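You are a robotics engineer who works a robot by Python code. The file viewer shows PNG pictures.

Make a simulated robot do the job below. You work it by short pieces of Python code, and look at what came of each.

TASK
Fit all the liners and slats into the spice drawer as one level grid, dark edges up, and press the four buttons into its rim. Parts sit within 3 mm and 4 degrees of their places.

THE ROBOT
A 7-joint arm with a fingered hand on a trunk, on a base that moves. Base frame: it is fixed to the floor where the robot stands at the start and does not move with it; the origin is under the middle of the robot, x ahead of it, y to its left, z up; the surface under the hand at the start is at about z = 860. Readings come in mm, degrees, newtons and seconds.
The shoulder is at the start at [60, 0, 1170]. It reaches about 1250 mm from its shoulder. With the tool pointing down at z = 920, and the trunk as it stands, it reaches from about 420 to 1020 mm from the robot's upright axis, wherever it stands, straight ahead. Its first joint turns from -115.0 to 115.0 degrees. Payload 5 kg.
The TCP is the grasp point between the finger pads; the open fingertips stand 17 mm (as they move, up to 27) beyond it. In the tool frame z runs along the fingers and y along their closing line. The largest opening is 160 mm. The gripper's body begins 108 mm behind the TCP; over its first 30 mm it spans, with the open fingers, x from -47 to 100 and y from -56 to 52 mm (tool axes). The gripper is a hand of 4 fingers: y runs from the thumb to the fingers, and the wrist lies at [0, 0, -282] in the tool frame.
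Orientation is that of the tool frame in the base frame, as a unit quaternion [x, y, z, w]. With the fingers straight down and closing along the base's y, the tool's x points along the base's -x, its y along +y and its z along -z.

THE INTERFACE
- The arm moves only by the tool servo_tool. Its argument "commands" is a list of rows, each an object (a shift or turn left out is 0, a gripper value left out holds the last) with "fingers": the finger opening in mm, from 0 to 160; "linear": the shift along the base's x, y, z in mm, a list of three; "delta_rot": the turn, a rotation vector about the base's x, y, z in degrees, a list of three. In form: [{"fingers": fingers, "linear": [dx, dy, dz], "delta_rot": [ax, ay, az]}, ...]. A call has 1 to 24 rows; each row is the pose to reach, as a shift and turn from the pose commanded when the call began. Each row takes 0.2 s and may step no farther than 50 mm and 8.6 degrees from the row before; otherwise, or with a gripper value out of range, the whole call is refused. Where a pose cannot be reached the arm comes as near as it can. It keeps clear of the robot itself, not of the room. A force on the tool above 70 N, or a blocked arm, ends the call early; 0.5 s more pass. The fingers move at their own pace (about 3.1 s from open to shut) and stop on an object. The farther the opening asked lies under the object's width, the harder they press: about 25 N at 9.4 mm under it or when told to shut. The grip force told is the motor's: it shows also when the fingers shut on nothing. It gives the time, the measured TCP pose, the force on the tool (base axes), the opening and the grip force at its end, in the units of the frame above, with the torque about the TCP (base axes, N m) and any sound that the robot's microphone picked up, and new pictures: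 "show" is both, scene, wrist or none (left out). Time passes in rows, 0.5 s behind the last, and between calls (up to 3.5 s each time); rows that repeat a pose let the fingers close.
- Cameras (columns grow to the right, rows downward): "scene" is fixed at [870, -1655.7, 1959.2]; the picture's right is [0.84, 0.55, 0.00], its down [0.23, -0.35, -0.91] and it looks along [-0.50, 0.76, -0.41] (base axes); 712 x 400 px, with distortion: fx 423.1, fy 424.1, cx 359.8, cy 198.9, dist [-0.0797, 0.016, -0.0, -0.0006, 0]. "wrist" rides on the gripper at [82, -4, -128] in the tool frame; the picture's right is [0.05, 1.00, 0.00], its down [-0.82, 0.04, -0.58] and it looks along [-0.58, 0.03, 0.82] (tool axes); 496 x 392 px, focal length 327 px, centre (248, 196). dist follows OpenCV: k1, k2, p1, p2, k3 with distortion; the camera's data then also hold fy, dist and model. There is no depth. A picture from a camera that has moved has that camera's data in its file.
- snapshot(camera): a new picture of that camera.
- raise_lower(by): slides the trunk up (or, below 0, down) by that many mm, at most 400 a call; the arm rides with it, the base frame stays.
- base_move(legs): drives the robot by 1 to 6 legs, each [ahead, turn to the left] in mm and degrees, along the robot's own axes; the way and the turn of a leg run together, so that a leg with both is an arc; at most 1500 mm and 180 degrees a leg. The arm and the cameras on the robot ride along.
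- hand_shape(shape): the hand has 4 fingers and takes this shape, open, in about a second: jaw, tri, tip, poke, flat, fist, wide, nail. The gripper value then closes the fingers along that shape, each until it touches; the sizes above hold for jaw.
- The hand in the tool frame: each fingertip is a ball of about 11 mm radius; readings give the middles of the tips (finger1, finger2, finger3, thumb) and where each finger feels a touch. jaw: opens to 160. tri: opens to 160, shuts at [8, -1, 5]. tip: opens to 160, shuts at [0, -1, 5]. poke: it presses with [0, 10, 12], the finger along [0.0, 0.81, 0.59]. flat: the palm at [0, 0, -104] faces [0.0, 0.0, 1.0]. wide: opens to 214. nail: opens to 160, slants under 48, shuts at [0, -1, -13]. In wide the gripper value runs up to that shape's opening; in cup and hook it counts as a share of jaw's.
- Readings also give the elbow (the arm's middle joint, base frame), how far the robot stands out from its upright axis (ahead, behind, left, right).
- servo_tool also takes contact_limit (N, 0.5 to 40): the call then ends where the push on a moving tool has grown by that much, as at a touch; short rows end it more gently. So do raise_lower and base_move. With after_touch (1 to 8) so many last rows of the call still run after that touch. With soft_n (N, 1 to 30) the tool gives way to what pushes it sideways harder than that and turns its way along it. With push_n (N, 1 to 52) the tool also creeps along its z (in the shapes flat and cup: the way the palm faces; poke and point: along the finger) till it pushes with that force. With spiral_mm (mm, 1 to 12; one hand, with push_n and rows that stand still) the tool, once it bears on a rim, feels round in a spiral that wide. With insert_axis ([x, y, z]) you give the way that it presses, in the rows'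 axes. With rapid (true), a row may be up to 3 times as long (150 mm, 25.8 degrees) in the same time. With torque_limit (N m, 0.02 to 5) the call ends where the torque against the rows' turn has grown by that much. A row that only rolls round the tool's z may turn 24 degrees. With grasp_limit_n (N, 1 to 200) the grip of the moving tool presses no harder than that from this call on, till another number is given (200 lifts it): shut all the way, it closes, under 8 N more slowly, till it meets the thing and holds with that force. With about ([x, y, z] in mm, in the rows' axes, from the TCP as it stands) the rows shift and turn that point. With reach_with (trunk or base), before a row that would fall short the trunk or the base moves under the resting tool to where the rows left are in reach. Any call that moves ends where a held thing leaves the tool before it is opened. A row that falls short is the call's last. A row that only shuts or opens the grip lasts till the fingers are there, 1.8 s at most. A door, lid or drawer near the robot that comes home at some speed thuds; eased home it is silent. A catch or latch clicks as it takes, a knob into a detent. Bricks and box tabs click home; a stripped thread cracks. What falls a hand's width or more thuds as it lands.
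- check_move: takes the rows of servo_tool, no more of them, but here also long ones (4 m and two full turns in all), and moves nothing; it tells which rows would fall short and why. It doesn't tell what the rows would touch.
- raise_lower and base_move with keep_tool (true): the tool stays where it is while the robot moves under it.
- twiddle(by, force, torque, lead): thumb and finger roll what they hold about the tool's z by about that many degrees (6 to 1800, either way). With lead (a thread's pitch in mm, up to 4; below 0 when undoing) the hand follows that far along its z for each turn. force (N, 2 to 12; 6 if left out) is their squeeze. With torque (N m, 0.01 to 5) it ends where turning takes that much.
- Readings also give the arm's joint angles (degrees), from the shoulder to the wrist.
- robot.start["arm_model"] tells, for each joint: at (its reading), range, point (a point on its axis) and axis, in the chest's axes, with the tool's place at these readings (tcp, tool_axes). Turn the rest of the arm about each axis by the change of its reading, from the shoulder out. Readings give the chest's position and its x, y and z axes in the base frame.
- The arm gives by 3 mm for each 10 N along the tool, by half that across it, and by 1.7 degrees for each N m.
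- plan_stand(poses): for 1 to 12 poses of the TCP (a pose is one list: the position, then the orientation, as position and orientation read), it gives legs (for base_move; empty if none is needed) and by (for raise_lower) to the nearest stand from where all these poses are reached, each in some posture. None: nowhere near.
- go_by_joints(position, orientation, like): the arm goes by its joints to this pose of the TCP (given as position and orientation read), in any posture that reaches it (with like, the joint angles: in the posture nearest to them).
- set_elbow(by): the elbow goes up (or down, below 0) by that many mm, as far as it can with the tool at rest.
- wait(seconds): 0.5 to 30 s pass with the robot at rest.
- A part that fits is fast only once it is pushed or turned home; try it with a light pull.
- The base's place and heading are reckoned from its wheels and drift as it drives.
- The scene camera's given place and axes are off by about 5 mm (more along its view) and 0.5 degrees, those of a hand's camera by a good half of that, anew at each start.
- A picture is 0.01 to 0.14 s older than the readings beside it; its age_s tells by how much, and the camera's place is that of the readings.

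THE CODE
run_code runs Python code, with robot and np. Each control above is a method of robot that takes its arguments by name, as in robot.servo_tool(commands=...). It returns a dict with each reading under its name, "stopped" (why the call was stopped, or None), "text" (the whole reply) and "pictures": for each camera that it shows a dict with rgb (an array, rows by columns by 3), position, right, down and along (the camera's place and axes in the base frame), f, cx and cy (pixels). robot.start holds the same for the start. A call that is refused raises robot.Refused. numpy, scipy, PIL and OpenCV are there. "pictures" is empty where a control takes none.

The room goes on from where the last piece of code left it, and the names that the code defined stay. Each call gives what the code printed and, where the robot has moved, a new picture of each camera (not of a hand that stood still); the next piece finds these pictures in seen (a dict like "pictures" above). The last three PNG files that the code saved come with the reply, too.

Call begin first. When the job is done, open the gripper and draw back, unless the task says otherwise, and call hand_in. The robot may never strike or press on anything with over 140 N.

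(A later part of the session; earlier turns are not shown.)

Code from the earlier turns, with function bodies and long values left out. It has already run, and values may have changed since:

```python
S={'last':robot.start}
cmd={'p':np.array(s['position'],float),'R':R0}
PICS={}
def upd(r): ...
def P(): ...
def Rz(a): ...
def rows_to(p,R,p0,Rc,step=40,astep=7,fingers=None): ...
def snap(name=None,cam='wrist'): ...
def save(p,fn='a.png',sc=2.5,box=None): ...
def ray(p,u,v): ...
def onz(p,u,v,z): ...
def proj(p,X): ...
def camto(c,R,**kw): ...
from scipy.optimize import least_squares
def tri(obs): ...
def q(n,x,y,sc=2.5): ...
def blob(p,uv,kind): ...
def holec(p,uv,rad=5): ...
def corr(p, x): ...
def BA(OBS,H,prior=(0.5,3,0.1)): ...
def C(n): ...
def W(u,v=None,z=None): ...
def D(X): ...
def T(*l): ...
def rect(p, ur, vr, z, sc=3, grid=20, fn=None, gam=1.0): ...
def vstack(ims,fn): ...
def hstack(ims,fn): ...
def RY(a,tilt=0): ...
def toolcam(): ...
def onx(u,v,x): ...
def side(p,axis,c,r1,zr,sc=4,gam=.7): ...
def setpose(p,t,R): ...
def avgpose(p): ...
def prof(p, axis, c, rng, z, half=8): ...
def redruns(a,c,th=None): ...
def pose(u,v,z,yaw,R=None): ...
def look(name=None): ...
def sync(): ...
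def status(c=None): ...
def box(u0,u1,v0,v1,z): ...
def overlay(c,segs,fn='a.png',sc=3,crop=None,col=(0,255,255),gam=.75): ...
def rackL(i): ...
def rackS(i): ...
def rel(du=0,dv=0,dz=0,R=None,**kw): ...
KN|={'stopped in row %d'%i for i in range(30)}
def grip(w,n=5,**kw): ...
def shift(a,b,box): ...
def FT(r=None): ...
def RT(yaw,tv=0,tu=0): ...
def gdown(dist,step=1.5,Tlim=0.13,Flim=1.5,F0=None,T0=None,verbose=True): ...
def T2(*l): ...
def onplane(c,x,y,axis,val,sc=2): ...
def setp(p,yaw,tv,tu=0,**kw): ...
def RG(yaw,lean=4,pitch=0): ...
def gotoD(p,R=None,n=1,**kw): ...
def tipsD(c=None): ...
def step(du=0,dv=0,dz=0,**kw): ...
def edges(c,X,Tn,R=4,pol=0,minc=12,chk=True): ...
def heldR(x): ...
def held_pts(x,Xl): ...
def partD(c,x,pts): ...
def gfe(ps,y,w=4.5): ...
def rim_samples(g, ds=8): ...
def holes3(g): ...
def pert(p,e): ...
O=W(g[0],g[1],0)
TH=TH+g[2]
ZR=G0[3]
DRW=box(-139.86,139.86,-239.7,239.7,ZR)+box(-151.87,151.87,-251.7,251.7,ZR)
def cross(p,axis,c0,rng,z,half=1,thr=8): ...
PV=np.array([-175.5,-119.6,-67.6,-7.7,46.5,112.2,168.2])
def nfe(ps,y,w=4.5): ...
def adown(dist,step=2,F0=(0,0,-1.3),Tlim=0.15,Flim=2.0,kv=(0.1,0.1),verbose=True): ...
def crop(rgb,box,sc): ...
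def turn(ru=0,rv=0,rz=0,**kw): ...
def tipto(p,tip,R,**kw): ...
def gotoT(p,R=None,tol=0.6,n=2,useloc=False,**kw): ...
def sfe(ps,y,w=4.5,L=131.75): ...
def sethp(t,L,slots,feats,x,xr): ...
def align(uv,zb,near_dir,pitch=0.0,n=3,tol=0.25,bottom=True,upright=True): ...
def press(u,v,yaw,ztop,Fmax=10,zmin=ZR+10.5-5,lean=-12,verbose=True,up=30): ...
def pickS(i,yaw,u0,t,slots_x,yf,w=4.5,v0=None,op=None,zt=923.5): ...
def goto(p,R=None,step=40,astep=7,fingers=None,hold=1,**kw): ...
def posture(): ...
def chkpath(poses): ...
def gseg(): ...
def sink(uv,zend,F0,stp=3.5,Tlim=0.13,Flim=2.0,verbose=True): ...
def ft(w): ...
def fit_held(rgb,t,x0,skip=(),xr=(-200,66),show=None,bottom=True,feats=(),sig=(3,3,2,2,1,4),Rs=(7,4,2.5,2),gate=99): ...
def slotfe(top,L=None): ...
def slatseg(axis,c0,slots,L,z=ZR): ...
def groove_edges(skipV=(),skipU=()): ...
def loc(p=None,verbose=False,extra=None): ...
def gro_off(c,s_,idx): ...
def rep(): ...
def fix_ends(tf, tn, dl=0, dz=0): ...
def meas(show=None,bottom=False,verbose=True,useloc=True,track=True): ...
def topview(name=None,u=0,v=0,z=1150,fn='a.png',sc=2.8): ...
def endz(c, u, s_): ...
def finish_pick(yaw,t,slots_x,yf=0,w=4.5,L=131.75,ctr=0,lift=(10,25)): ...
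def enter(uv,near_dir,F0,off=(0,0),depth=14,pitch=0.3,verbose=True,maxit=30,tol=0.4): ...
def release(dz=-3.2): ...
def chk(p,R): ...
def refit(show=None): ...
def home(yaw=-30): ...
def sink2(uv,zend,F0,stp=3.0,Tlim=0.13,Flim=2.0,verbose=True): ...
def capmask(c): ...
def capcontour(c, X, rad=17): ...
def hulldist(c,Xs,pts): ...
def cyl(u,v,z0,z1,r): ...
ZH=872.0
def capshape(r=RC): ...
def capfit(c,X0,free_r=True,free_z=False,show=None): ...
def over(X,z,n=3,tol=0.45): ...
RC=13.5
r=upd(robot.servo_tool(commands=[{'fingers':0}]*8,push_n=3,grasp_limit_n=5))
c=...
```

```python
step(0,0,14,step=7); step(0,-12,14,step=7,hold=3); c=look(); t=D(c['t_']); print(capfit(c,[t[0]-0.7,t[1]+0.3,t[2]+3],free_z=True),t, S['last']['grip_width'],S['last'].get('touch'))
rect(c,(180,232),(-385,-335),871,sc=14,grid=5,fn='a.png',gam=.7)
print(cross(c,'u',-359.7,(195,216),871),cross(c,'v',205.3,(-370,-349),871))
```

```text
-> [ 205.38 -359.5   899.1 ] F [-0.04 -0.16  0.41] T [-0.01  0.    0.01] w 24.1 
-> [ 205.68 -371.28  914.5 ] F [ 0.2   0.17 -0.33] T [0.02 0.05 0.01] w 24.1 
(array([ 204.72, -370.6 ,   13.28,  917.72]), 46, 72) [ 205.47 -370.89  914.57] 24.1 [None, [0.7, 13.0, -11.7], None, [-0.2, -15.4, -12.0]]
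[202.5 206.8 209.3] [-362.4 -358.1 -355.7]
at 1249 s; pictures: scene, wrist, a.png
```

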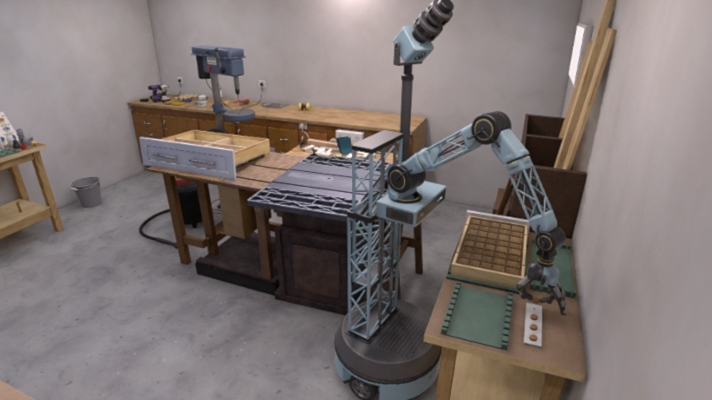

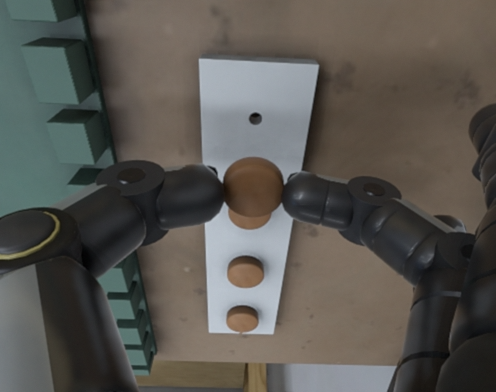

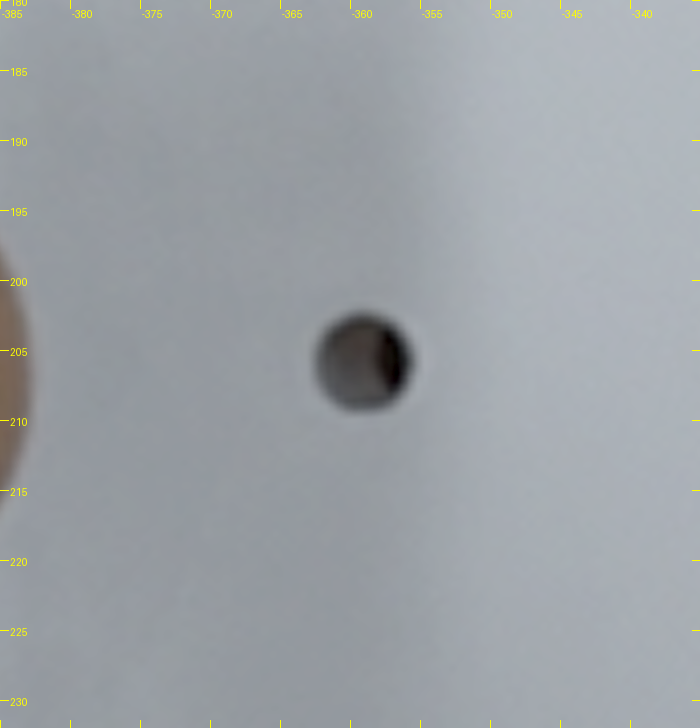

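```python
r=grip(0,4,grasp_limit_n=8); print(r['grip_width'],r['grasp_force'],r.get('touch')); c=look(); t=D(c['t_']); print(capfit(c,[t[0]-0.7,t[1]+0.3,t[2]+3],free_z=True),t)
cg=PICS['grid']
HOLES=[(145.87,-147.8),(145.87,140.1),(-145.87,-147.8),(-145.87,140.1)]
for h in HOLES:
    hc=holec(cg,proj(cg,W(h[0],h[1],ZR)),3); print(h,onplane(cg,hc[0][0],hc[0][1],'z',ZR,sc=1),hc[1])
for u in (105,-105):
    for v in PV: print(u,v,cross(cg,'v',u,(v-9,v+9),ZR,half=10))
rel(0,0,75,step=15); r=goto(W(146.7,-147.8,985),step=25,hold=3); posture(); c=loc(verbose=True); t=D(c['t_']); print(capfit(c,[t[0]-0.7,t[1]+0.3,t[2]+3],free_z=True),t)
overlay(c,DRW,fn='a.png',sc=3)
```

```text
22.8 8.5 [None, [0.0, 12.8, -12.7], None, [0.4, -14.7, -13.1]]
(array([ 204.47, -370.55,   13.25,  917.63]), 44, 72) [ 205.45 -370.94  914.47]
(145.87, -147.8) [ 146.05 -147.8   932.39] (7.380921840667725, 8.128129959106445)
(145.87, 140.1) [145.71 140.14 932.39] (6.839346408843994, 8.010327339172363)
(-145.87, -147.8) [-145.77 -147.89  932.39] (7.850696086883545, 8.462453842163086)
(-145.87, 140.1) [-145.91  139.93  932.39] (7.284768104553223, 8.019346237182617)
105 -175.5 [-183.7 -179.9 -172.9 -170.7 -168.7]
105 -119.6 [-124.3 -117.1 -115.1 -112.9]
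105 -67.6 [-72.4 -66.1 -64.  -59.8]
105 -7.7 [-12.6  -4.8]
105 46.5 [40.8 48.9]
105 112.2 [106.7 108.9 115.2]
105 168.2 [161.5 163.8]
-105 -175.5 [-179.1 -172.5 -170.5]
-105 -119.6 [-123.7 -117.2 -115.1 -112.5]
-105 -67.6 [-71.8 -65.3 -63.6 -60.3]
-105 -7.7 [-11.4  -4.5]
-105 46.5 [40.8 42.7 49.4]
-105 112.2 [106.2 108.3 115.4]
-105 168.2 [161.7 164.  170.9]
[-6.2, 31.8, -3.5, 116.8, 3.4, 31.2, -10.9] [355.2, 29.4, 1635.7] [230.0, -220.0] chest 1234.6
loc [ 0.23 -0.32  0.33] [-0.01 -0.    0.01] 59 1
(array([ 143.97, -144.66,   13.52,  987.24]), 35, 52) [ 145.03 -145.43  983.27]
at 1254 s; pictures: scene, wrist, a.png
```

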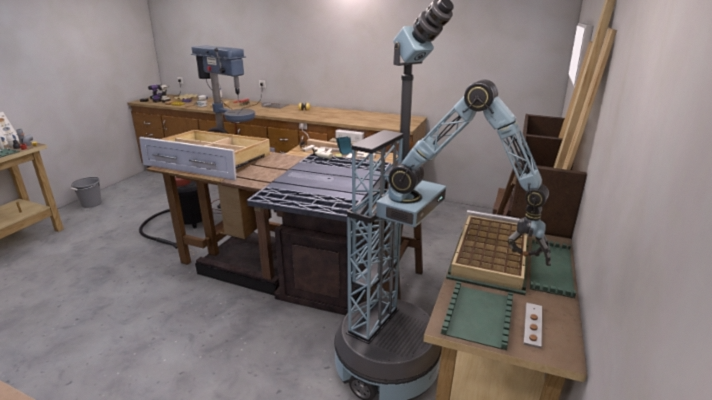

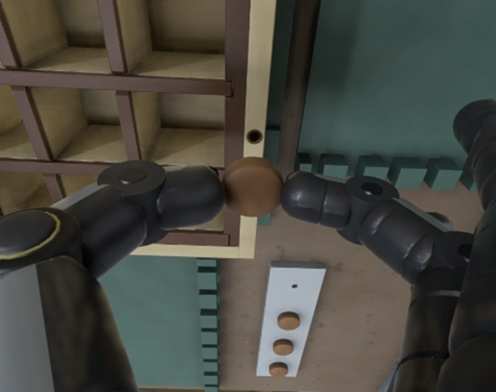

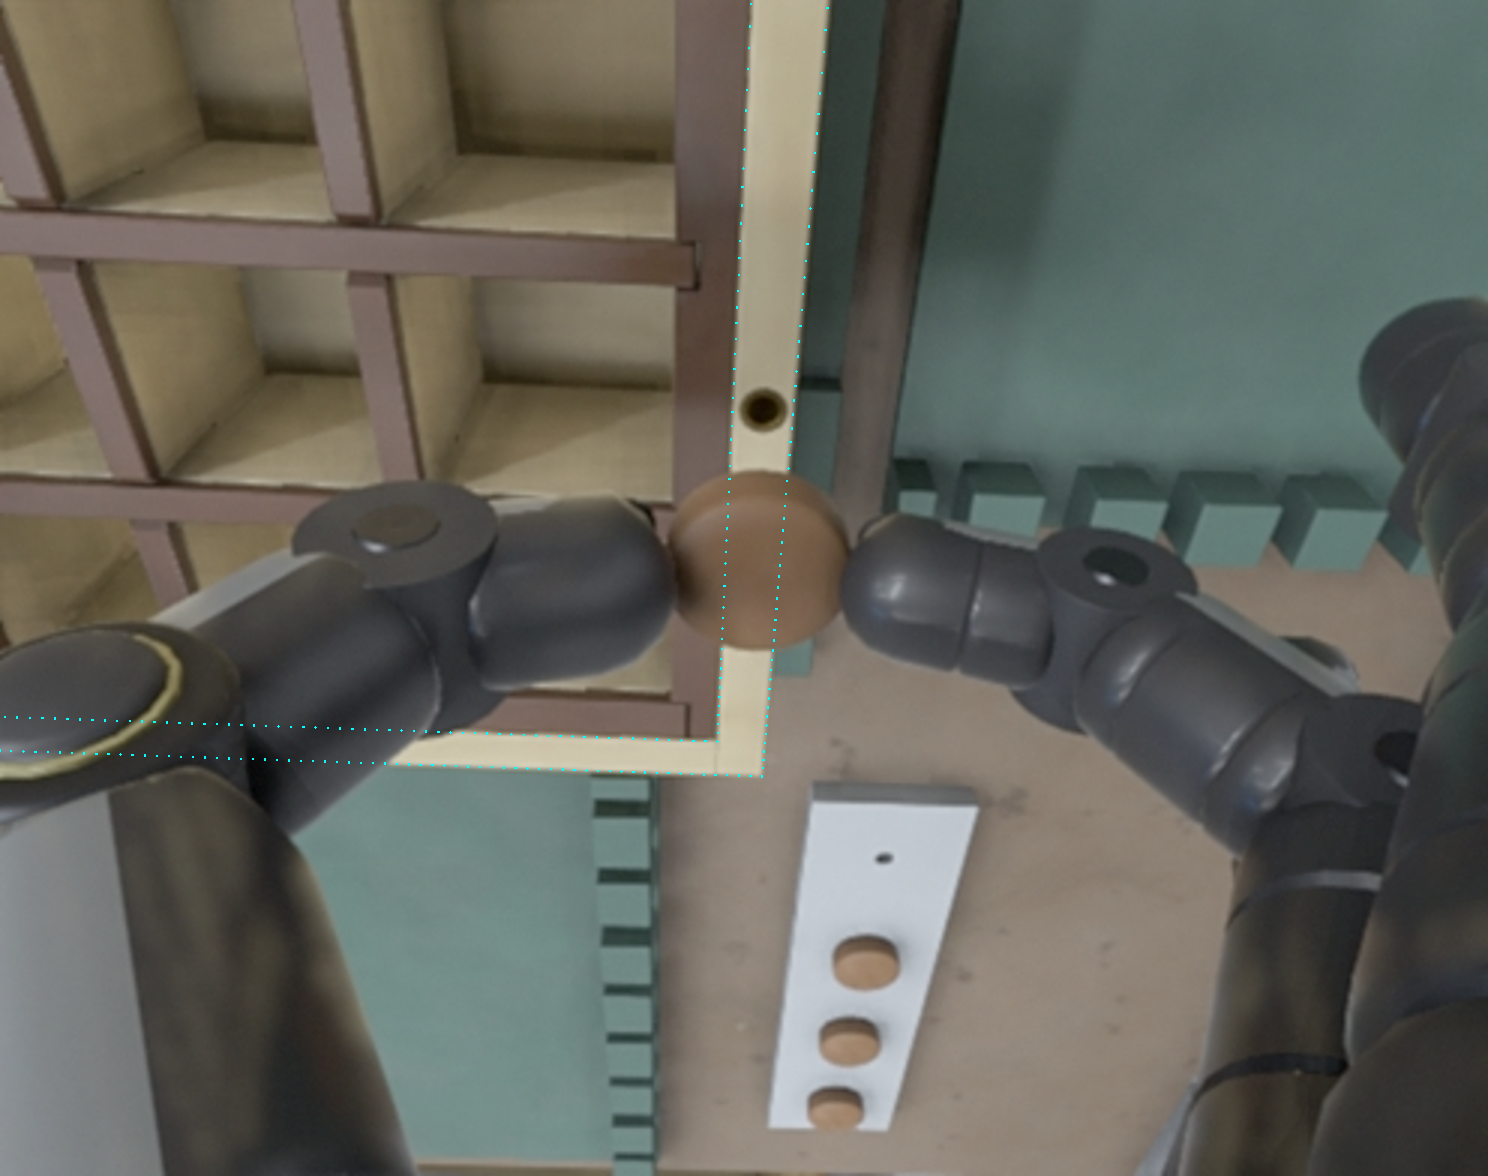

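```python
def localfeat(c,h,vs):
    hc=holec(c,proj(c,W(h[0],h[1],ZR)),3); hp=onplane(c,hc[0][0],hc[0][1],'z',ZR,sc=1); off=hp[:2]-np.array(h); print('hole seen at',hp,hc[1])
    out=[]; s=np.sign(h[0]); us=s*np.arange(88,124,3.); o=np.ones(len(us))
    for v in vs:
        for e in(-1,1):
            X=np.stack([us,(v+4*e)*o,ZR*o],1)
            m,nn,st=edges(c,Rz(TH).apply(X)+O,(Rz(TH).apply([0,e,0]),Rz(TH).apply([1,0,0])),R=3,pol=1,minc=7); k=st>0
            if k.sum()<8: continue
            pv=np.array([onplane(c,a,b,'z',ZR,sc=1)[1] for a,b in m[k]]); vv=np.median(pv)-off[1]; print('  edge',v,e,round(vv,2),round(pv.std(),2),k.sum())
            if pv.std()<0.35: out.append((np.stack([us,vv*o,ZR*o],1),[0,e,0],[1,0,0],1))
    return out
PIN=np.array([0.1,-0.9,7.5])
def pinD(c): return D(c['t_']+c['R_'].apply(PIN))
def pinto(h,z,n=4,tol=0.4):
    for i in range(n+1):
        c=loc(); p=pinD(c); e=np.array([h[0],h[1],z])-p; print(' pin',p,'e',e,'F',FT()[0])
        if i==n or (np.abs(e[:2]).max()<tol and abs(e[2])<1.2): break
        k=1.0 if i==0 else 0.65
        r=rel(e[0]*k,e[1]*k,e[2]*(1 if abs(e[2])>1 else 0.5),hold=2,step=8)
    return p
h=HOLES[0]
r=rel(1.5,-2.3,-10,hold=3); c=loc(verbose=True); EXTRA=localfeat(c,h,[-68.0,-120.4])
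pinto(h,ZR+12,n=1); pinto(h,ZR+3.5,n=4); c=loc(verbose=True); t=D(c['t_']); print(capfit(c,[t[0]-0.7,t[1]+0.3,t[2]+3],free_z=True),t); overlay(c,DRW,fn='a.png',sc=3)
```

```text
loc [ 0.46 -0.08 -0.1 ] [ 0.   -0.    0.01] 60 1
hole seen at [ 145.73 -147.71  932.39] (13.773316383361816, 15.083521842956543)
  edge -120.4 -1 -124.54 0.12 8
  edge -120.4 1 -115.76 0.06 12
 pin [ 146.82 -149.09  965.78] e [ -0.95   1.29 -21.39] F [ 0.12 -0.01 -0.41]
 pin [ 145.46 -149.1   943.98] e [0.41 1.3  0.41] F [ 0.37 -0.14  0.06]
 pin [ 145.46 -149.1   943.98] e [ 0.41  1.3  -8.09] F [ 0.37 -0.14  0.06]
 pin [ 145.06 -147.45  937.81] e [ 0.81 -0.35 -1.93] F [-0.17 -0.03 -0.48]
 pin [ 146.42 -148.03  936.29] e [-0.55  0.23 -0.41] F [-0.06  0.3   0.61]
 pin [ 146.5  -148.02  936.25] e [-0.63  0.22 -0.36] F [ 0.27 -0.36  0.01]
 pin [ 146.28 -147.14  934.9 ] e [-0.41 -0.66  0.98] F [ 0.06  0.01 -0.31]
loc [-0.43 -0.77  0.15] [0.   0.   0.01] 90 0
(array([ 145.86, -145.98,   13.5 ,  946.88]), 29, 56) [ 147.15 -147.23  942.41]
at 1259 s; pictures: scene, wrist, a.png
```

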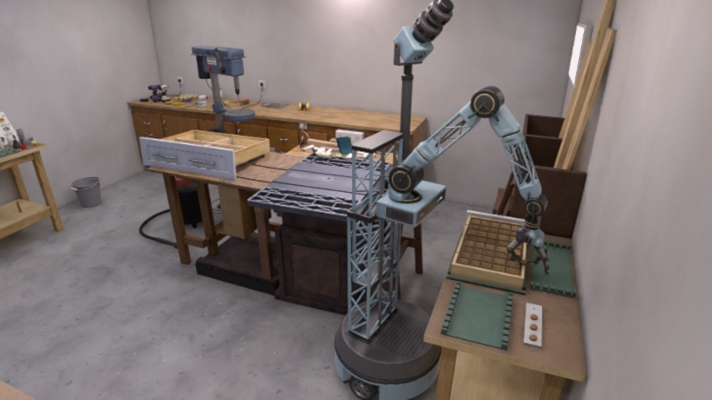

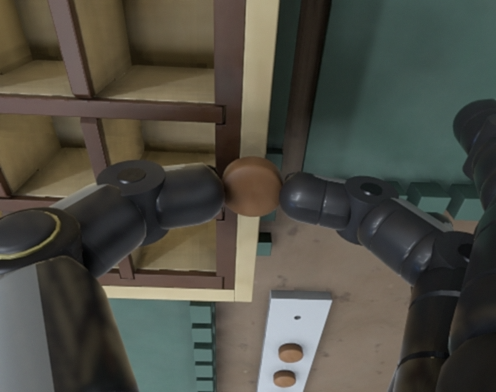

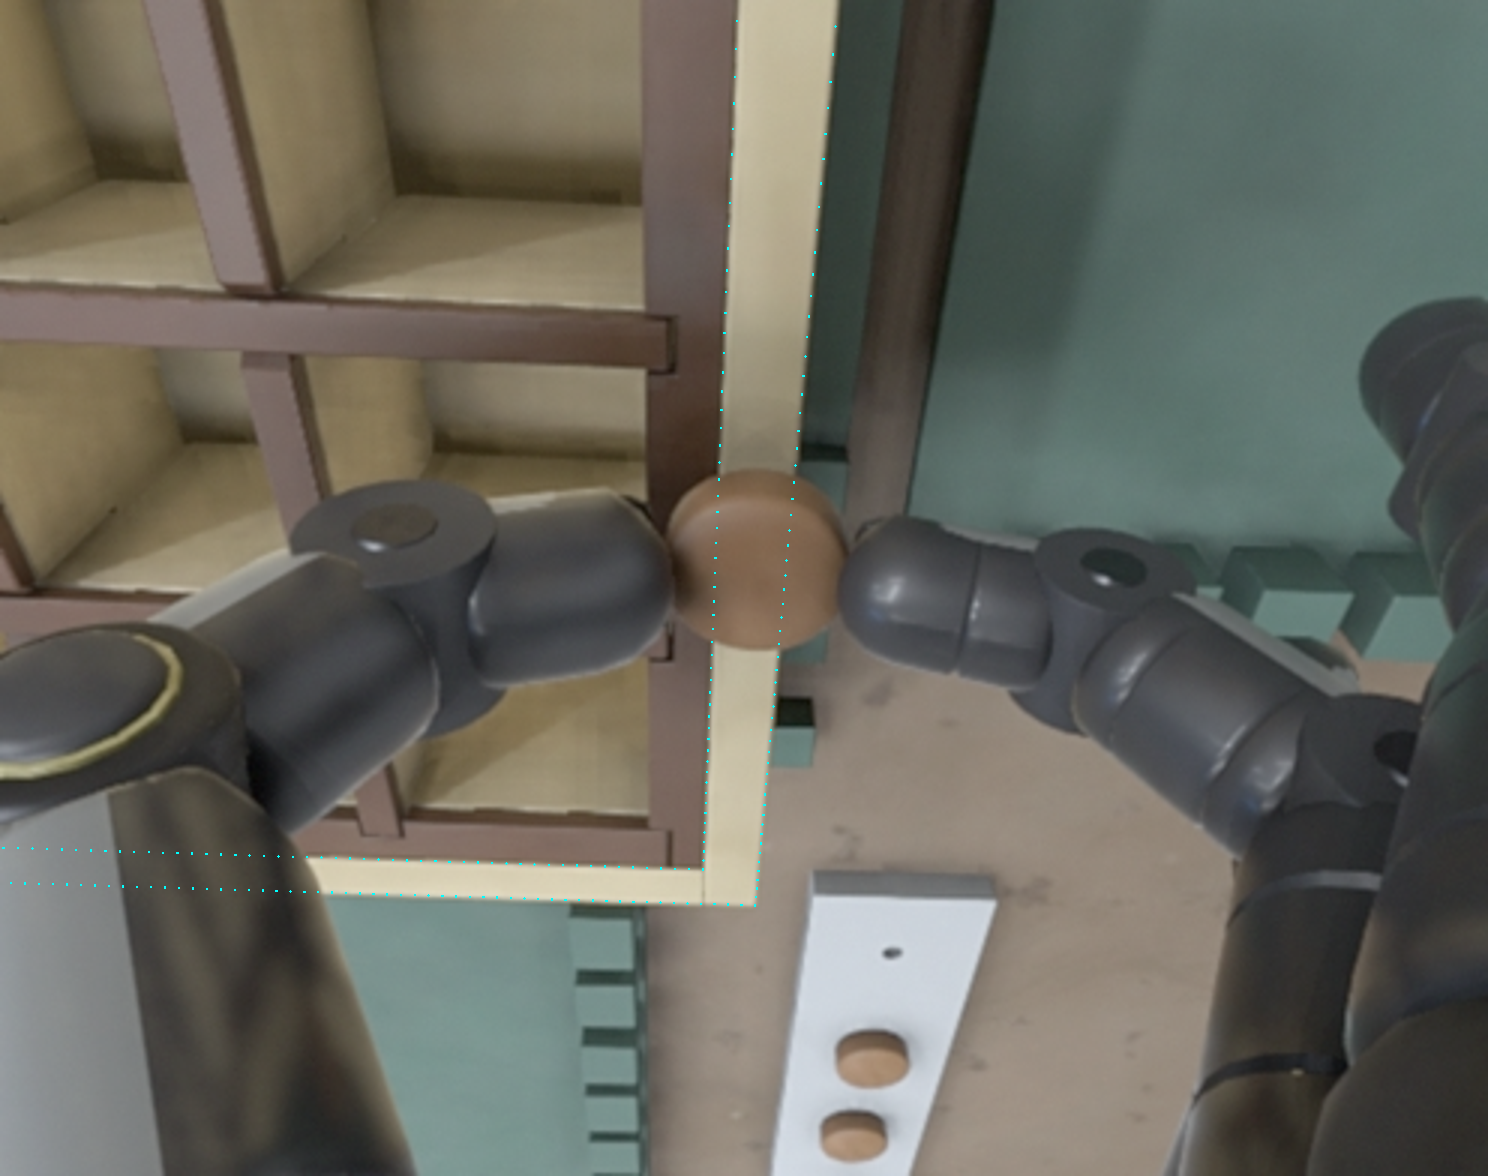

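```python
PIN=np.array([0.3,-1.1,7.5])
def pindown(h,zend,Fmax=2.5,stp=1.0,maxit=20):
    F=np.zeros(3)
    for i in range(maxit):
        c=loc(); p=pinD(c); e=np.array(h)-p[:2]
        print(' pin',p,'e',e,'F',F,'w',S['last']['grip_width'])
        if p[2]<zend+0.3 or F[2]>Fmax: return p,F
        sh=np.where(np.abs(e)>0.35,np.clip(0.55*e,-.7,.7),0)
        sh=np.where(np.abs(F[:2])>1.0,np.clip(0.2*F[:2],-.6,.6),sh)
        r=rel(sh[0],sh[1],-stp,hold=3); F=FT(r)[0]
    return p,F
p,F=pindown(h,ZR-7.5); c=loc(); t=D(c['t_']); print(capfit(c,[t[0]-0.7,t[1]+0.3,t[2]+3],free_z=True,show='a.png'),t,S['last'].get('touch'))
```

```text
pin [ 146.08 -146.94  934.89] e [-0.21 -0.86] F [0. 0. 0.] w 22.8
 pin [ 146.52 -147.68  934.93] e [-0.65 -0.12] F [0.11 0.02 0.5 ] w 22.8
 pin [ 145.86 -147.97  933.61] e [0.01 0.17] F [-0.01 -0.16  0.16] w 22.8
 pin [ 145.94 -148.12  932.26] e [-0.07  0.32] F [-0.25 -0.1   0.2 ] w 22.1
 pin [ 145.78 -148.14  931.13] e [0.09 0.34] F [-0.7  -0.25  0.01] w 21.8
 pin [ 145.69 -147.65  930.7 ] e [ 0.18 -0.15] F [-0.94 -0.05 -0.19] w 21.8
 pin [ 145.7  -148.08  928.66] e [0.17 0.28] F [-0.57  0.05  0.28] w 21.5
 pin [ 145.74 -147.84  927.79] e [0.13 0.04] F [-0.58 -0.2  -0.31] w 22.2
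 pin [ 145.7  -147.83  927.82] e [0.17 0.03] F [-0.3  -0.02  0.22] w 22.2
 pin [ 145.92 -148.75  926.63] e [-0.05  0.95] F [-1.21  0.23  0.17] w 22.1
 pin [ 145.68 -147.76  925.58] e [ 0.19 -0.04] F [-0.56  0.12  0.02] w 22.1
 pin [ 145.7  -147.79  924.39] e [ 0.17 -0.01] F [-0.07 -0.46  0.47] w 22.1
(array([ 145.71, -146.91,   13.52,  936.19]), 33, 57) [ 146.79 -148.08  931.89] [None, [0.0, 12.2, -12.5], None, [0.5, -15.9, -11.5]]
at 1269 s; pictures: scene, wrist, a.png
```

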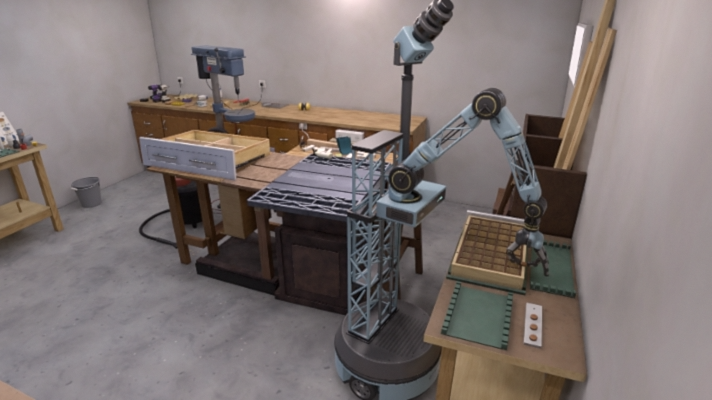

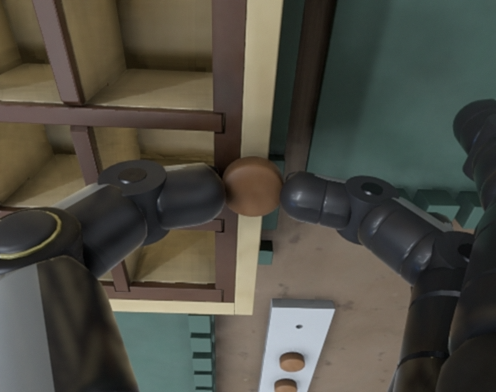

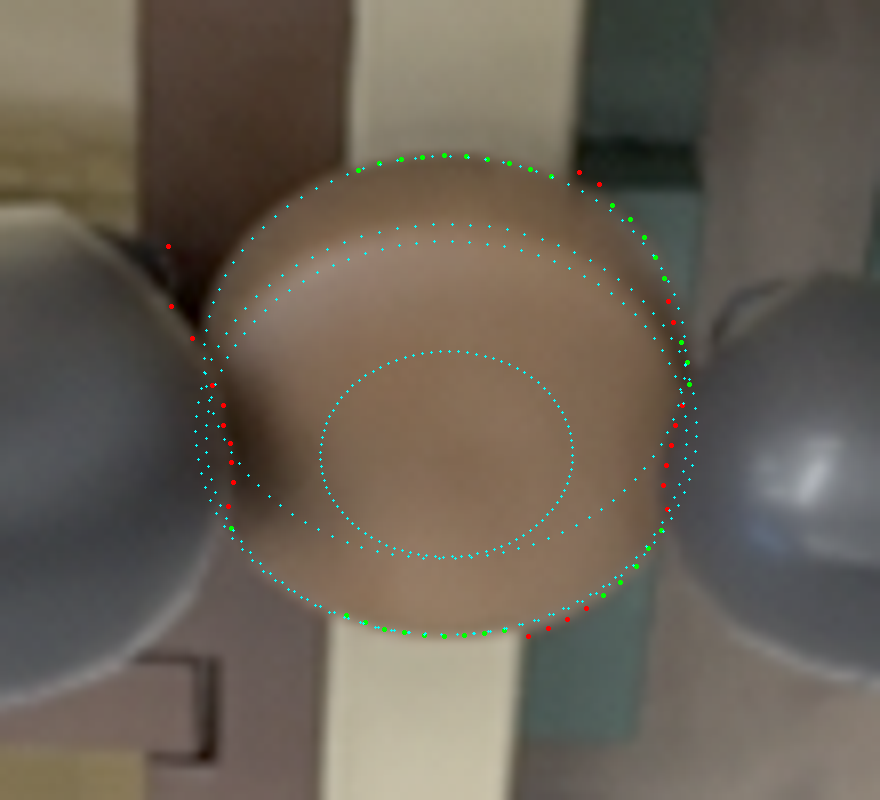

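```python
p,F=pindown(h,ZR-13,Fmax=4,stp=0.8,maxit=7); c=loc(); t=D(c['t_']); print(capfit(c,[t[0]-0.7,t[1]+0.3,t[2]+3],free_z=True,show='a.png'),t,S['last'].get('touch')); print(S['last']['text'][-300:])
```

```text
pin [ 145.71 -147.78  924.39] e [ 0.16 -0.02] F [0. 0. 0.] w 22.1
 pin [ 145.67 -147.97  923.45] e [0.2  0.17] F [-0.55 -0.13  0.56] w 22.5
 pin [ 145.68 -147.98  923.07] e [0.19 0.18] F [-0.51 -0.25  2.67] w 22.5
 pin [ 145.47 -147.71  923.03] e [ 0.4  -0.09] F [ 1.69 -1.14  2.69] w 23.2
 pin [ 145.55 -147.81  922.6 ] e [0.32 0.01] F [ 0.24 -0.93  4.96] w 23.3
(array([ 145.8 , -147.18,   13.55,  935.41]), 31, 55) [ 146.65 -148.1   930.11] [None, [-0.7, 12.9, -11.7], None, [0.4, -14.9, -14.0]]
, 1603.3]
joints allow a turn about the tool's z of: [240.0, -220.0]
trunk travel left (down, up): [-589.0, 401.0]
robot x, y, heading: [1.3, -2.6, 0.1]
stands out: [752.0, 310.0, 350.0, 350.0]
chest position: [0.3, -0.8, 1234.6]
chest axes: [[1.0, 0.0, 0.0001], [0.0, 1.0, 0.0], [-0.0001, 0.0, 1.0]]
at 1273 s; pictures: scene, wrist, a.png
```

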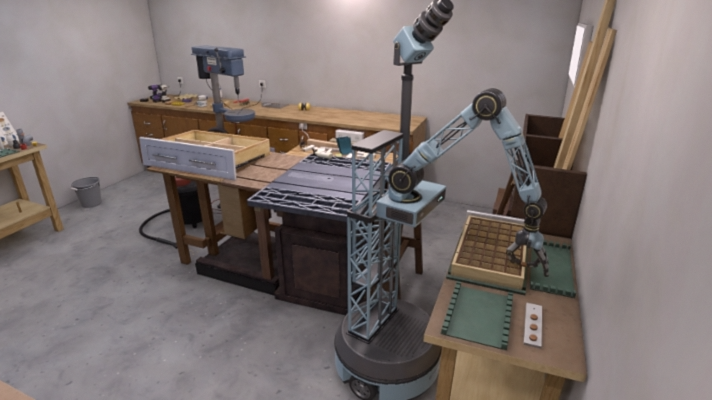

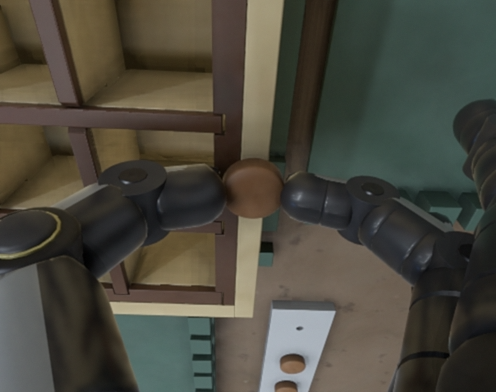

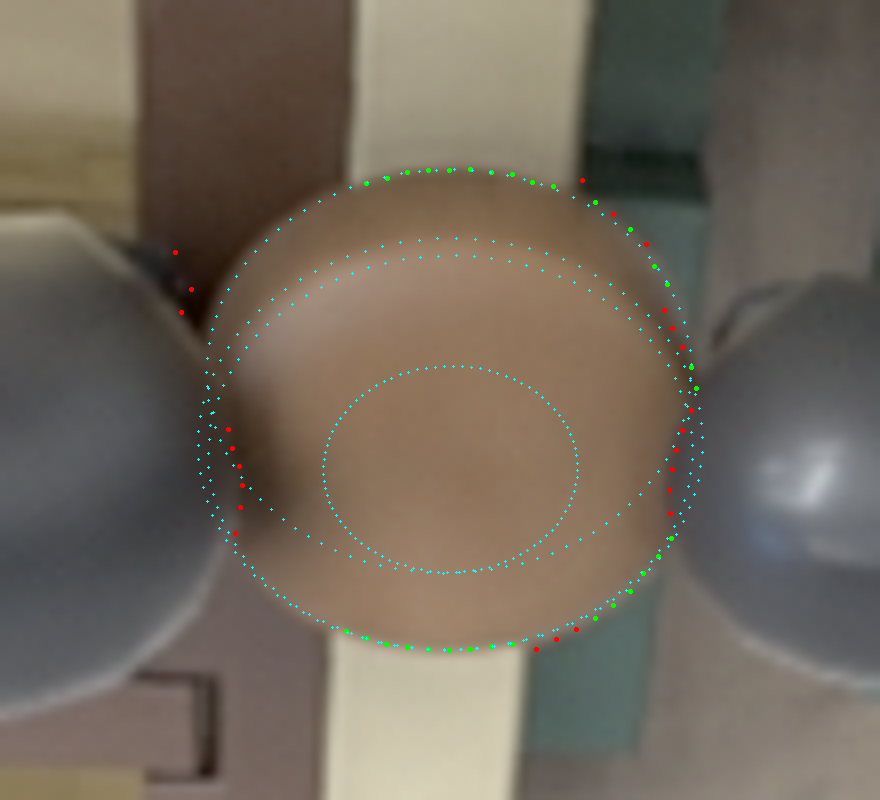

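```python
step(0,0,0.8); r=grip(38,6); print(r['grip_width'],FT(r)); step(0,0,14,step=7); c=loc(); print(capfit(c,[h[0],h[1],ZR+2],free_z=True,show='a.png'))
def capz(c,h,z0=None):
    # cap assumed centred on the hole: its height from the outline
    z=ZR+1 if z0 is None else z0
    for it in range(2):
        p1=capcontour(c,W(h[0],h[1],z+5))
        def res(x): return np.concatenate([hulldist(c,Rz(TH).apply(capshape(RC)+[h[0]+x[1],h[1]+x[2],x[0]])+O,p1),x[1:]/0.05])
        s=least_squares(res,[z,0,0],loss='cauchy',f_scale=0.4); z=s.x[0]
    return round(z-ZR,2),s.x[1:],int((np.abs(s.fun[:-2])<0.8).sum())
print(capz(c,h))
step(0,45,12,step=15,hold=3); c=loc(); print(capz(c,h)); capfit(c,[h[0],h[1],ZR+2],free_z=True,show='b.png')
```

```text
-> [ 146.89 -146.97  930.8 ] F [-0.75 -2.7   3.62] T [0.01 0.03 0.01] w 23.2 
37.9 (array([-0.16, -0.26,  0.51]), array([0.03, 0.  , 0.01]))
-> [ 147.6 -147.   942. ] F [-0.31 -0.07  0.16] T [ 0.01 -0.02  0.01] w 37.9 
(array([ 145.87, -147.64,   13.57,  934.89]), 36, 52)
(np.float64(2.28), array([0., 0.]), 37)
-> [ 147.61 -103.98  955.4 ] F [ 0.03  0.37 -0.07] T [-0.01 -0.02  0.01] w 37.9 
(np.float64(2.02), array([0., 0.]), 42)
at 1279 s; pictures: scene, wrist, a.png, b.png
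```

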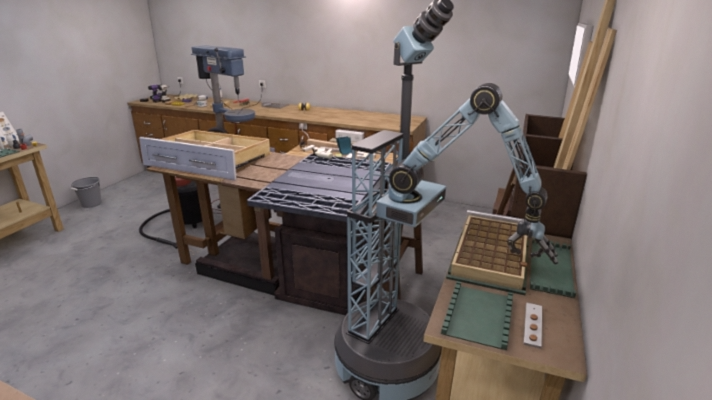

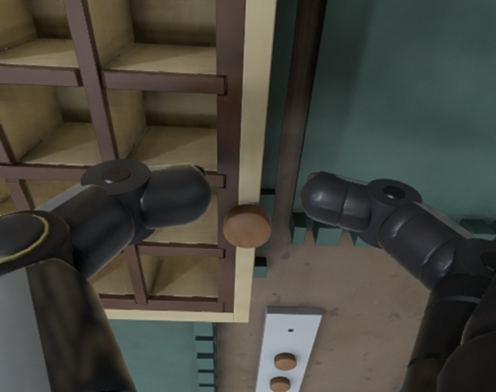

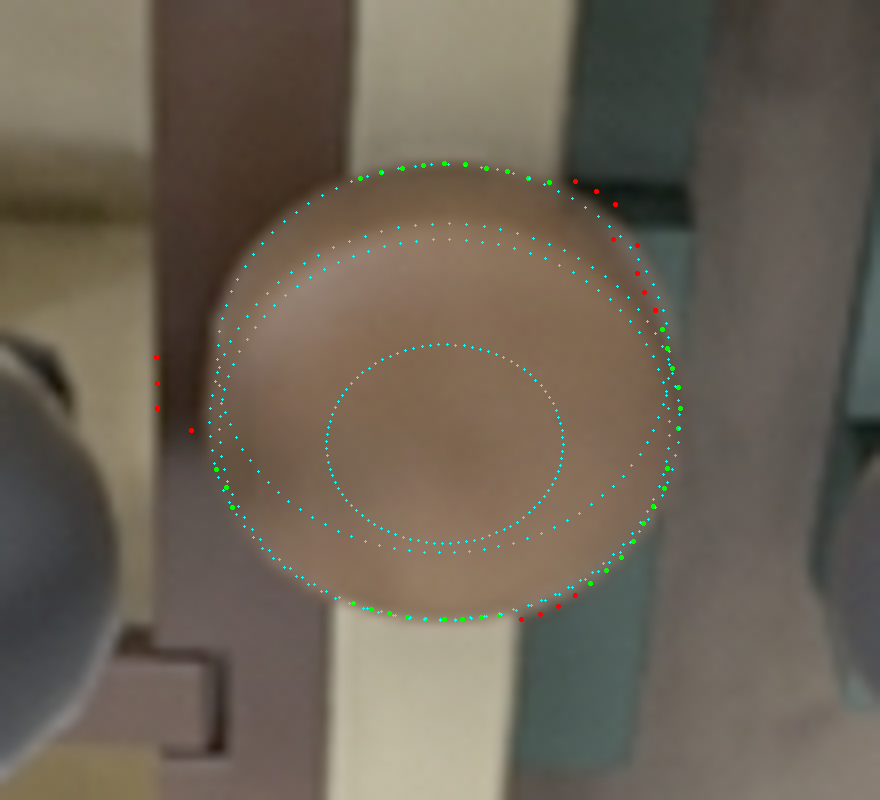

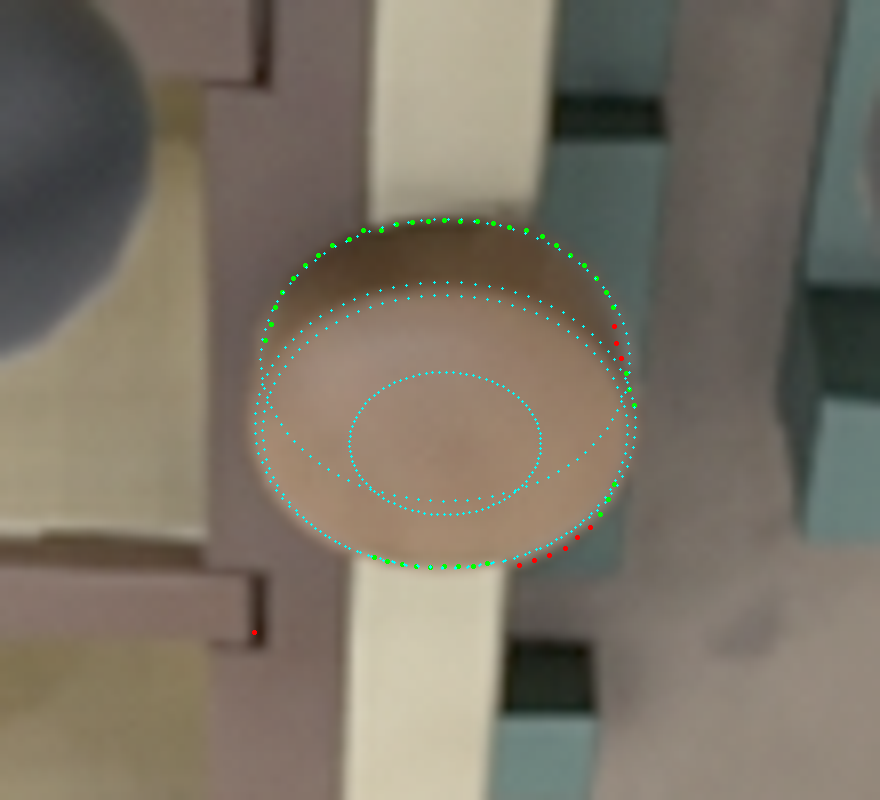

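```python
def sounds(r): return {k:r[k] for k in r if 'sound' in k or 'hear' in k or 'micro' in k}
def presscap(h,Fmax=25,op=4,z0=ZR+14,stp=1.0,maxit=24):
    R=cmd['R']; T=np.array([0,-0.8,0.])
    r=goto(W(h[0],h[1],z0+8)-R.apply(T),fingers=op,hold=3,step=15)
    while abs(S['last']['grip_width']-op)>2.5: r=grip(op,4)
    for k in (1,0.7):
        c=loc(); e=W(h[0],h[1],z0)-(c['t_']+c['R_'].apply(T)); r=goto(cmd['p']+e*[k,k,1],hold=2,step=4)
    log=[]
    for i in range(maxit):
        r=rel(0,0,-stp,hold=3); F=FT(r)[0]; c=loc(); t=D(c['t_']+c['R_'].apply(T)); ft=np.array(r['fingertips'])
        print(' t',t,'F',F,'tipz',ft[[1,3],2],'tipy',ft[[1,3],1],sounds(r)); log.append((t[2],F[2]))
        if F[2]>Fmax or np.linalg.norm(F[:2])>10: break
    return log
log=presscap(h,Fmax=18)
```

```text
t [ 146.33 -147.11  945.3 ] F [0.35 0.16 0.25] tipz [-11.4 -13.7] tipy [ 11.7 -14.2] {}
 t [ 146.02 -146.25  944.98] F [0.48 0.34 0.42] tipz [-11.4 -13.7] tipy [ 11.7 -14.2] {}
 t [ 146.47 -146.62  944.77] F [-0.07 -0.18  0.08] tipz [-11.4 -13.7] tipy [ 11.7 -14.2] {}
 t [ 146.52 -147.2   943.06] F [ 0.21 -0.02  0.19] tipz [-11.4 -13.7] tipy [ 11.7 -14.2] {}
 t [ 146.53 -147.16  942.15] F [-0.43 -0.2   1.06] tipz [-11.4 -13.7] tipy [ 11.7 -14.2] {}
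 t [ 146.   -147.07  941.74] F [0.8  0.23 2.71] tipz [-11.4 -14.4] tipy [ 11.7 -15.4] {}
 t [ 145.79 -147.35  941.43] F [-1.08  1.68  5.83] tipz [-11.4 -14.4] tipy [ 11.7 -15.4] {}
 t [ 145.79 -147.38  941.33] F [-1.46  2.83  8.43] tipz [-11.4 -14.4] tipy [ 11.7 -15.4] {}
 t [ 146.15 -147.38  941.32] F [-1.57  2.59 10.71] tipz [-11.4 -14.4] tipy [ 11.7 -15.4] {}
 t [ 145.95 -147.4   941.36] F [-1.27  2.46 10.89] tipz [-11.4 -14.4] tipy [ 11.7 -15.4] {}
 t [ 145.89 -147.4   941.27] F [-1.91  2.   13.5 ] tipz [-11.4 -14.4] tipy [ 11.7 -15.4] {}
 t [ 145.68 -147.42  941.55] F [-2.85  2.52 16.8 ] tipz [-11.4 -14.8] tipy [ 11.7 -14.6] {}
 t [ 145.65 -147.43  941.08] F [-2.51  2.62 17.54] tipz [-12.4 -14.8] tipy [ 12.8 -14.6] {}
 t [ 146.36 -147.14  941.48] F [-2.33  0.13 20.97] tipz [-12.5 -13.9] tipy [ 12.  -14.5] {}
at 1296 s; pictures: scene, wrist
```

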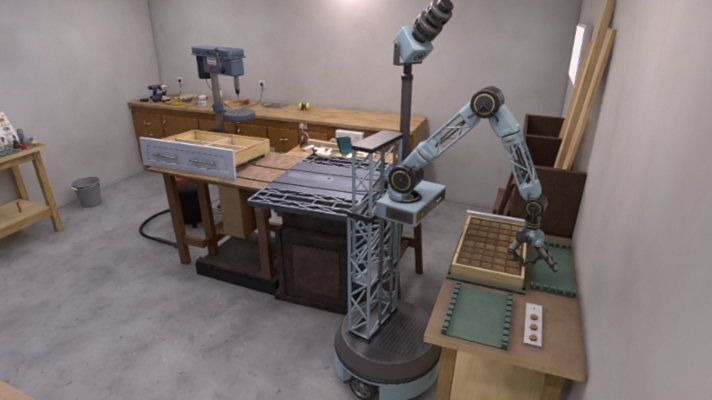

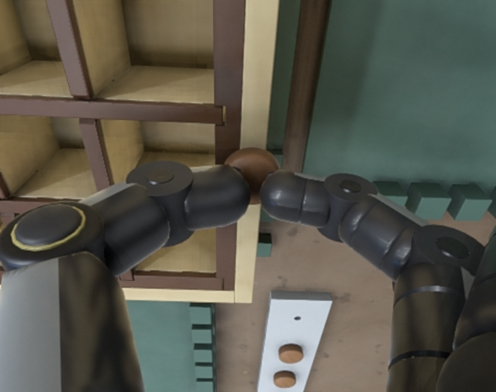

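```python
def pressmore(h,Fmax,stp=1.0,maxit=14):
    T=np.array([0,-0.8,0.]); F=FT()[0]
    for i in range(maxit):
        sh=np.where(np.abs(F[:2])>2.0,np.clip(0.1*F[:2],-.4,.4),0)
        r=rel(sh[0],sh[1],-stp,hold=3); F=FT(r)[0]; c=loc(); t=D(c['t_']+c['R_'].apply(T)); ft=np.array(r['fingertips'])
        print(' t',t,'F',F,'tipz',ft[[1,3],2],{k:r[k] for k in r if k not in KN and k not in('mean force','touch')})
        if F[2]>Fmax or np.linalg.norm(F[:2])>10: break
pressmore(h,38)
```

```text
t [ 145.61 -146.73  941.69] F [-3.37  0.11 23.29] tipz [-12. -14.] {}
 t [ 145.45 -146.98  941.32] F [-3.41  0.36 28.08] tipz [-12. -14.] {}
 t [ 146.28 -147.41  940.98] F [-2.07  0.64 27.93] tipz [-13.1 -15.4] {}
 t [ 145.8  -147.55  940.71] F [-2.04 -0.76 33.1 ] tipz [-11.6 -15.4] {}
 t [ 145.72 -147.55  940.86] F [-2.9  -1.31 35.39] tipz [-11.6 -14. ] {}
 t [ 145.72 -147.53  940.91] F [-3.03 -1.42 35.71] tipz [-11.6 -14. ] {}
 t [ 145.83 -147.5   941.02] F [-1.35 -0.57 37.8 ] tipz [-12.4 -13.6] {}
 t [ 145.82 -147.54  940.77] F [-2.24  1.75 39.99] tipz [-12.1 -15.8] {}
at 1304 s; pictures: scene, wrist
```

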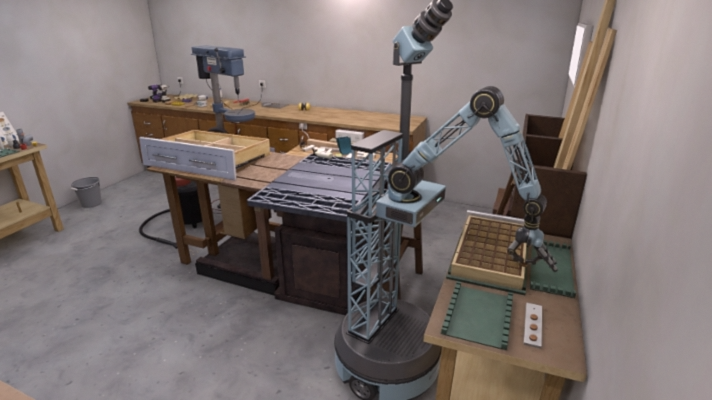

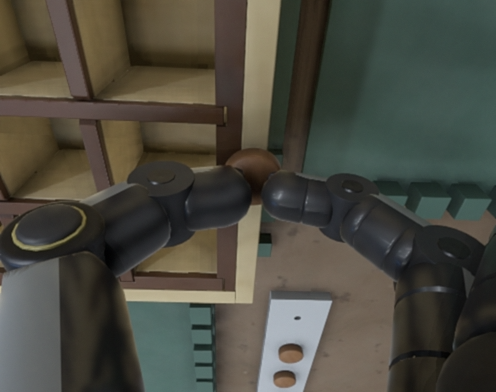

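```python
print(KN)
step(0,0,14,step=4); step(0,0,12,step=6); r=grip(38,6); c=loc(); print(capz(c,h),capfit(c,[h[0],h[1],ZR+2],free_z=True))
def tcpto(p,n=3,tol=0.45):
    p=np.array(p,float)
    for i in range(n+1):
        c=loc(); e=p-D(c['t_'])
        if i==n or (np.abs(e[:2]).max()<tol and abs(e[2])<0.8): break
        k=1.0 if i==0 else 0.65
        rel(e[0]*k,e[1]*k,e[2]*(1 if abs(e[2])>1 else 0.6),hold=2,step=5)
    print(' tcp',D(c['t_']),FT()[0])
tcpto([h[0]+0.9,h[1]-0.2,ZR+0.3])
r=grip(0,8,grasp_limit_n=8); print(r['grip_width'],r['grasp_force'],r.get('touch'),FT(r))
for i in range(5):
    F,Tq=step(0,0,0.8,hold=3); c=loc(); print('   ',D(c['t_']),capz(c,h))
    if F[2]<-2.5: break
```

```text
{'stopped in row 14', 'ft_torque', 'stopped in row 13', 'stopped in row 29', 'shape', 'stopped in row 15', 'stopped in row 0', 'text', 'stopped in row 1', 'stopped in row 9', 'pictures', 'stopped in row 17', 'grasp_force', 'stopped in row 5', 'arm_model', 'stopped in row 16', 'stopped in row 24', 'stands out', 'robot x, y, heading', 't', 'chest axes', 'stopped in row 8', 'chest position', 'stopped in row 6', 'stopped in row 21', 'fingertips', 'elbow', 'stopped in row 7', 'stopped in row 19', 'stopped in row 18', 'stopped in row 25', 'stopped in row 23', 'stopped in row 27', 'trunk travel left (down, up)', 'stopped in row 12', 'stopped in row 10', 'stopped in row 11', "joints allow a turn about the tool's z of", 'stopped in row 20', 'joint angles', 'stopped in row 22', 'stopped', 'stopped in row 28', 'stopped in row 3', 'position', 'contact_force', 'orientation', 'stopped in row 4', 'stopped in row 2', 'stopped in row 26', 'grip_width'}
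-> [ 144.89 -147.28  943.1 ] F [-1.35  1.22 11.27] T [ 0.01 -0.08  0.01] w 2.9 
-> [ 145.73 -148.67  952.1 ] F [-0.41  0.29 -0.15] T [ 0.03 -0.02  0.02] w 5.5 
(np.float64(2.09), array([0., 0.]), 35) (array([ 145.78, -147.59,   13.57,  934.81]), 33, 50)
 tcp [ 146.73 -147.91  932.54] [ 0.4  -0.05  0.39]
22.3 6.5 [None, [-0.6, 12.3, -10.8], None, [-1.2, -15.6, -11.2]] (array([0.63, 0.21, 0.13]), array([ 0.04,  0.01, -0.01]))
-> [ 146.95 -147.18  934.  ] F [ 1.3  -1.52 -0.4 ] T [-0.02  0.02  0.01] w 22.0 
    [ 146.99 -147.11  933.39] (np.float64(2.33), array([0., 0.]), 33)
-> [ 146.63 -144.67  934.2 ] F [ 2.07 -0.62  0.24] T [ 0.    0.02 -0.01] w 21.1 
    [ 146.54 -146.18  934.48] (np.float64(2.07), array([0., 0.]), 33)
-> [ 146.62 -145.79  935.4 ] F [3.19 0.63 0.75] T [ 0.02 -0.    0.03] w 20.3 
    [ 146.61 -146.26  935.62] (np.float64(2.11), array([0., 0.]), 31)
-> [ 147.95 -145.75  936.7 ] F [3.48 0.38 0.75] T [-0.    0.03 -0.01] w 20.2 
    [ 146.74 -146.23  936.67] (np.float64(2.24), array([0., 0.]), 31)
-> [ 148.13 -145.89  936.8 ] F [2.36 2.19 0.81] T [-0.03  0.04 -0.01] w 19.9 
    [ 146.86 -146.32  936.72] (np.float64(2.17), array([0., 0.]), 32)
at 1318 s; pictures: scene, wrist
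```

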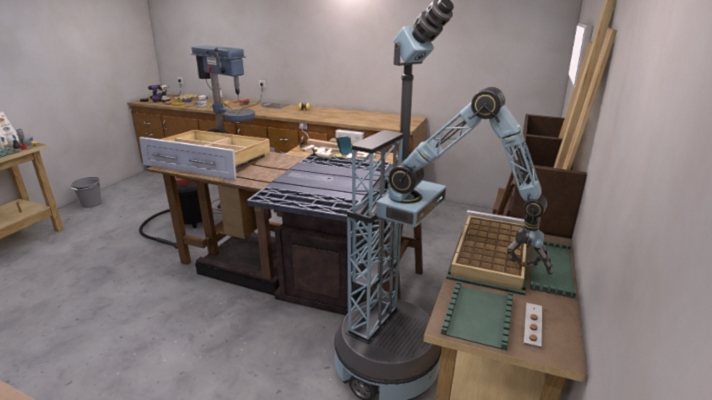

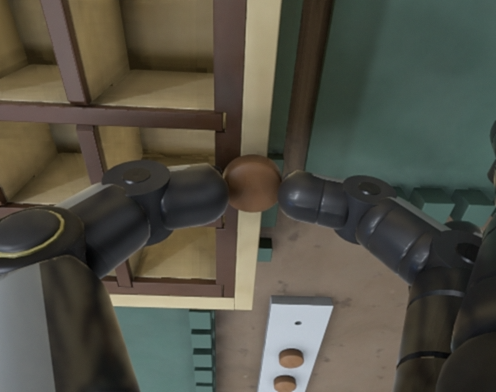

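```python
r=grip(38,6); tcpto([h[0]+0.9,h[1]-0.2,ZR-0.5]);
for i in range(4):
    F,Tq=step(0,0,-0.7,hold=3)
    if F[2]>1.5: break
r=grip(0,9,grasp_limit_n=8); c=loc(); print(D(c['t_']),r['grip_width'],r['grasp_force'],r.get('touch'),FT(r))
for i in range(6):
    F,Tq=step(0,0,0.7,hold=4); c=loc(); print('   ',D(c['t_']),capz(c,h),S['last'].get('touch'))
    if F[2]<-2.5: break
```

```text
tcp [ 146.74 -148.15  932.48] [ 0.14  0.21 -0.05]
-> [ 146.6  -147.42  933.  ] F [-0.2  -0.23  0.11] T [ 0.01 -0.01 -0.02] w 37.6 
-> [ 145.79 -147.87  931.2 ] F [ 0.37 -0.13 -0.61] T [ 0.01 -0.    0.01] w 37.6 
-> [ 146.66 -147.63  930.3 ] F [0.09 0.26 0.13] T [ 0.01 -0.01  0.  ] w 37.6 
-> [ 146.66 -147.63  930.3 ] F [-0.2  -0.03  0.01] T [-0.02  0.    0.05] w 37.6 
[ 147.19 -148.06  929.72] 22.7 7.8 [None, [-0.4, 12.2, -11.1], None, [-0.1, -16.1, -12.5]] (array([0.77, 0.07, 0.68]), array([-0.  , -0.02,  0.03]))
-> [ 146.66 -147.63  930.4 ] F [ 2.36  0.68 -0.24] T [-0.03  0.05  0.02] w 22.4 
    [ 146.94 -148.13  930.23] (np.float64(2.28), array([-0.,  0.]), 30) [None, [-1.6, 13.3, -11.3], None, [-1.3, -14.3, -12.6]]
-> [ 146.66 -147.63  930.4 ] F [ 2.93  0.81 -0.08] T [-0.01  0.    0.01] w 22.4 
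    [ 146.92 -148.13  930.21] (np.float64(2.3), array([-0.,  0.]), 30) [None, [-0.8, 13.2, -12.4], None, [-0.7, -14.6, -14.2]]
-> [ 146.56 -147.61  930.5 ] F [ 2.87  0.72 -0.87] T [-0.01  0.04  0.04] w 22.3 
    [ 146.86 -148.21  930.3 ] (np.float64(2.33), array([0., 0.]), 30) [None, [-1.0, 12.5, -11.6], None, [-0.7, -14.9, -13.1]]
-> [ 147.42 -145.34  931.3 ] F [ 2.11 -1.56 -2.5 ] T [0.02 0.02 0.  ] w 21.9 
    [ 147.   -147.53  930.97] (np.float64(2.14), array([0.01, 0.  ]), 32) [None, [-1.4, 11.8, -11.5], None, [-0.5, -16.0, -12.7]]
at 1334 s; pictures: scene, wrist
```

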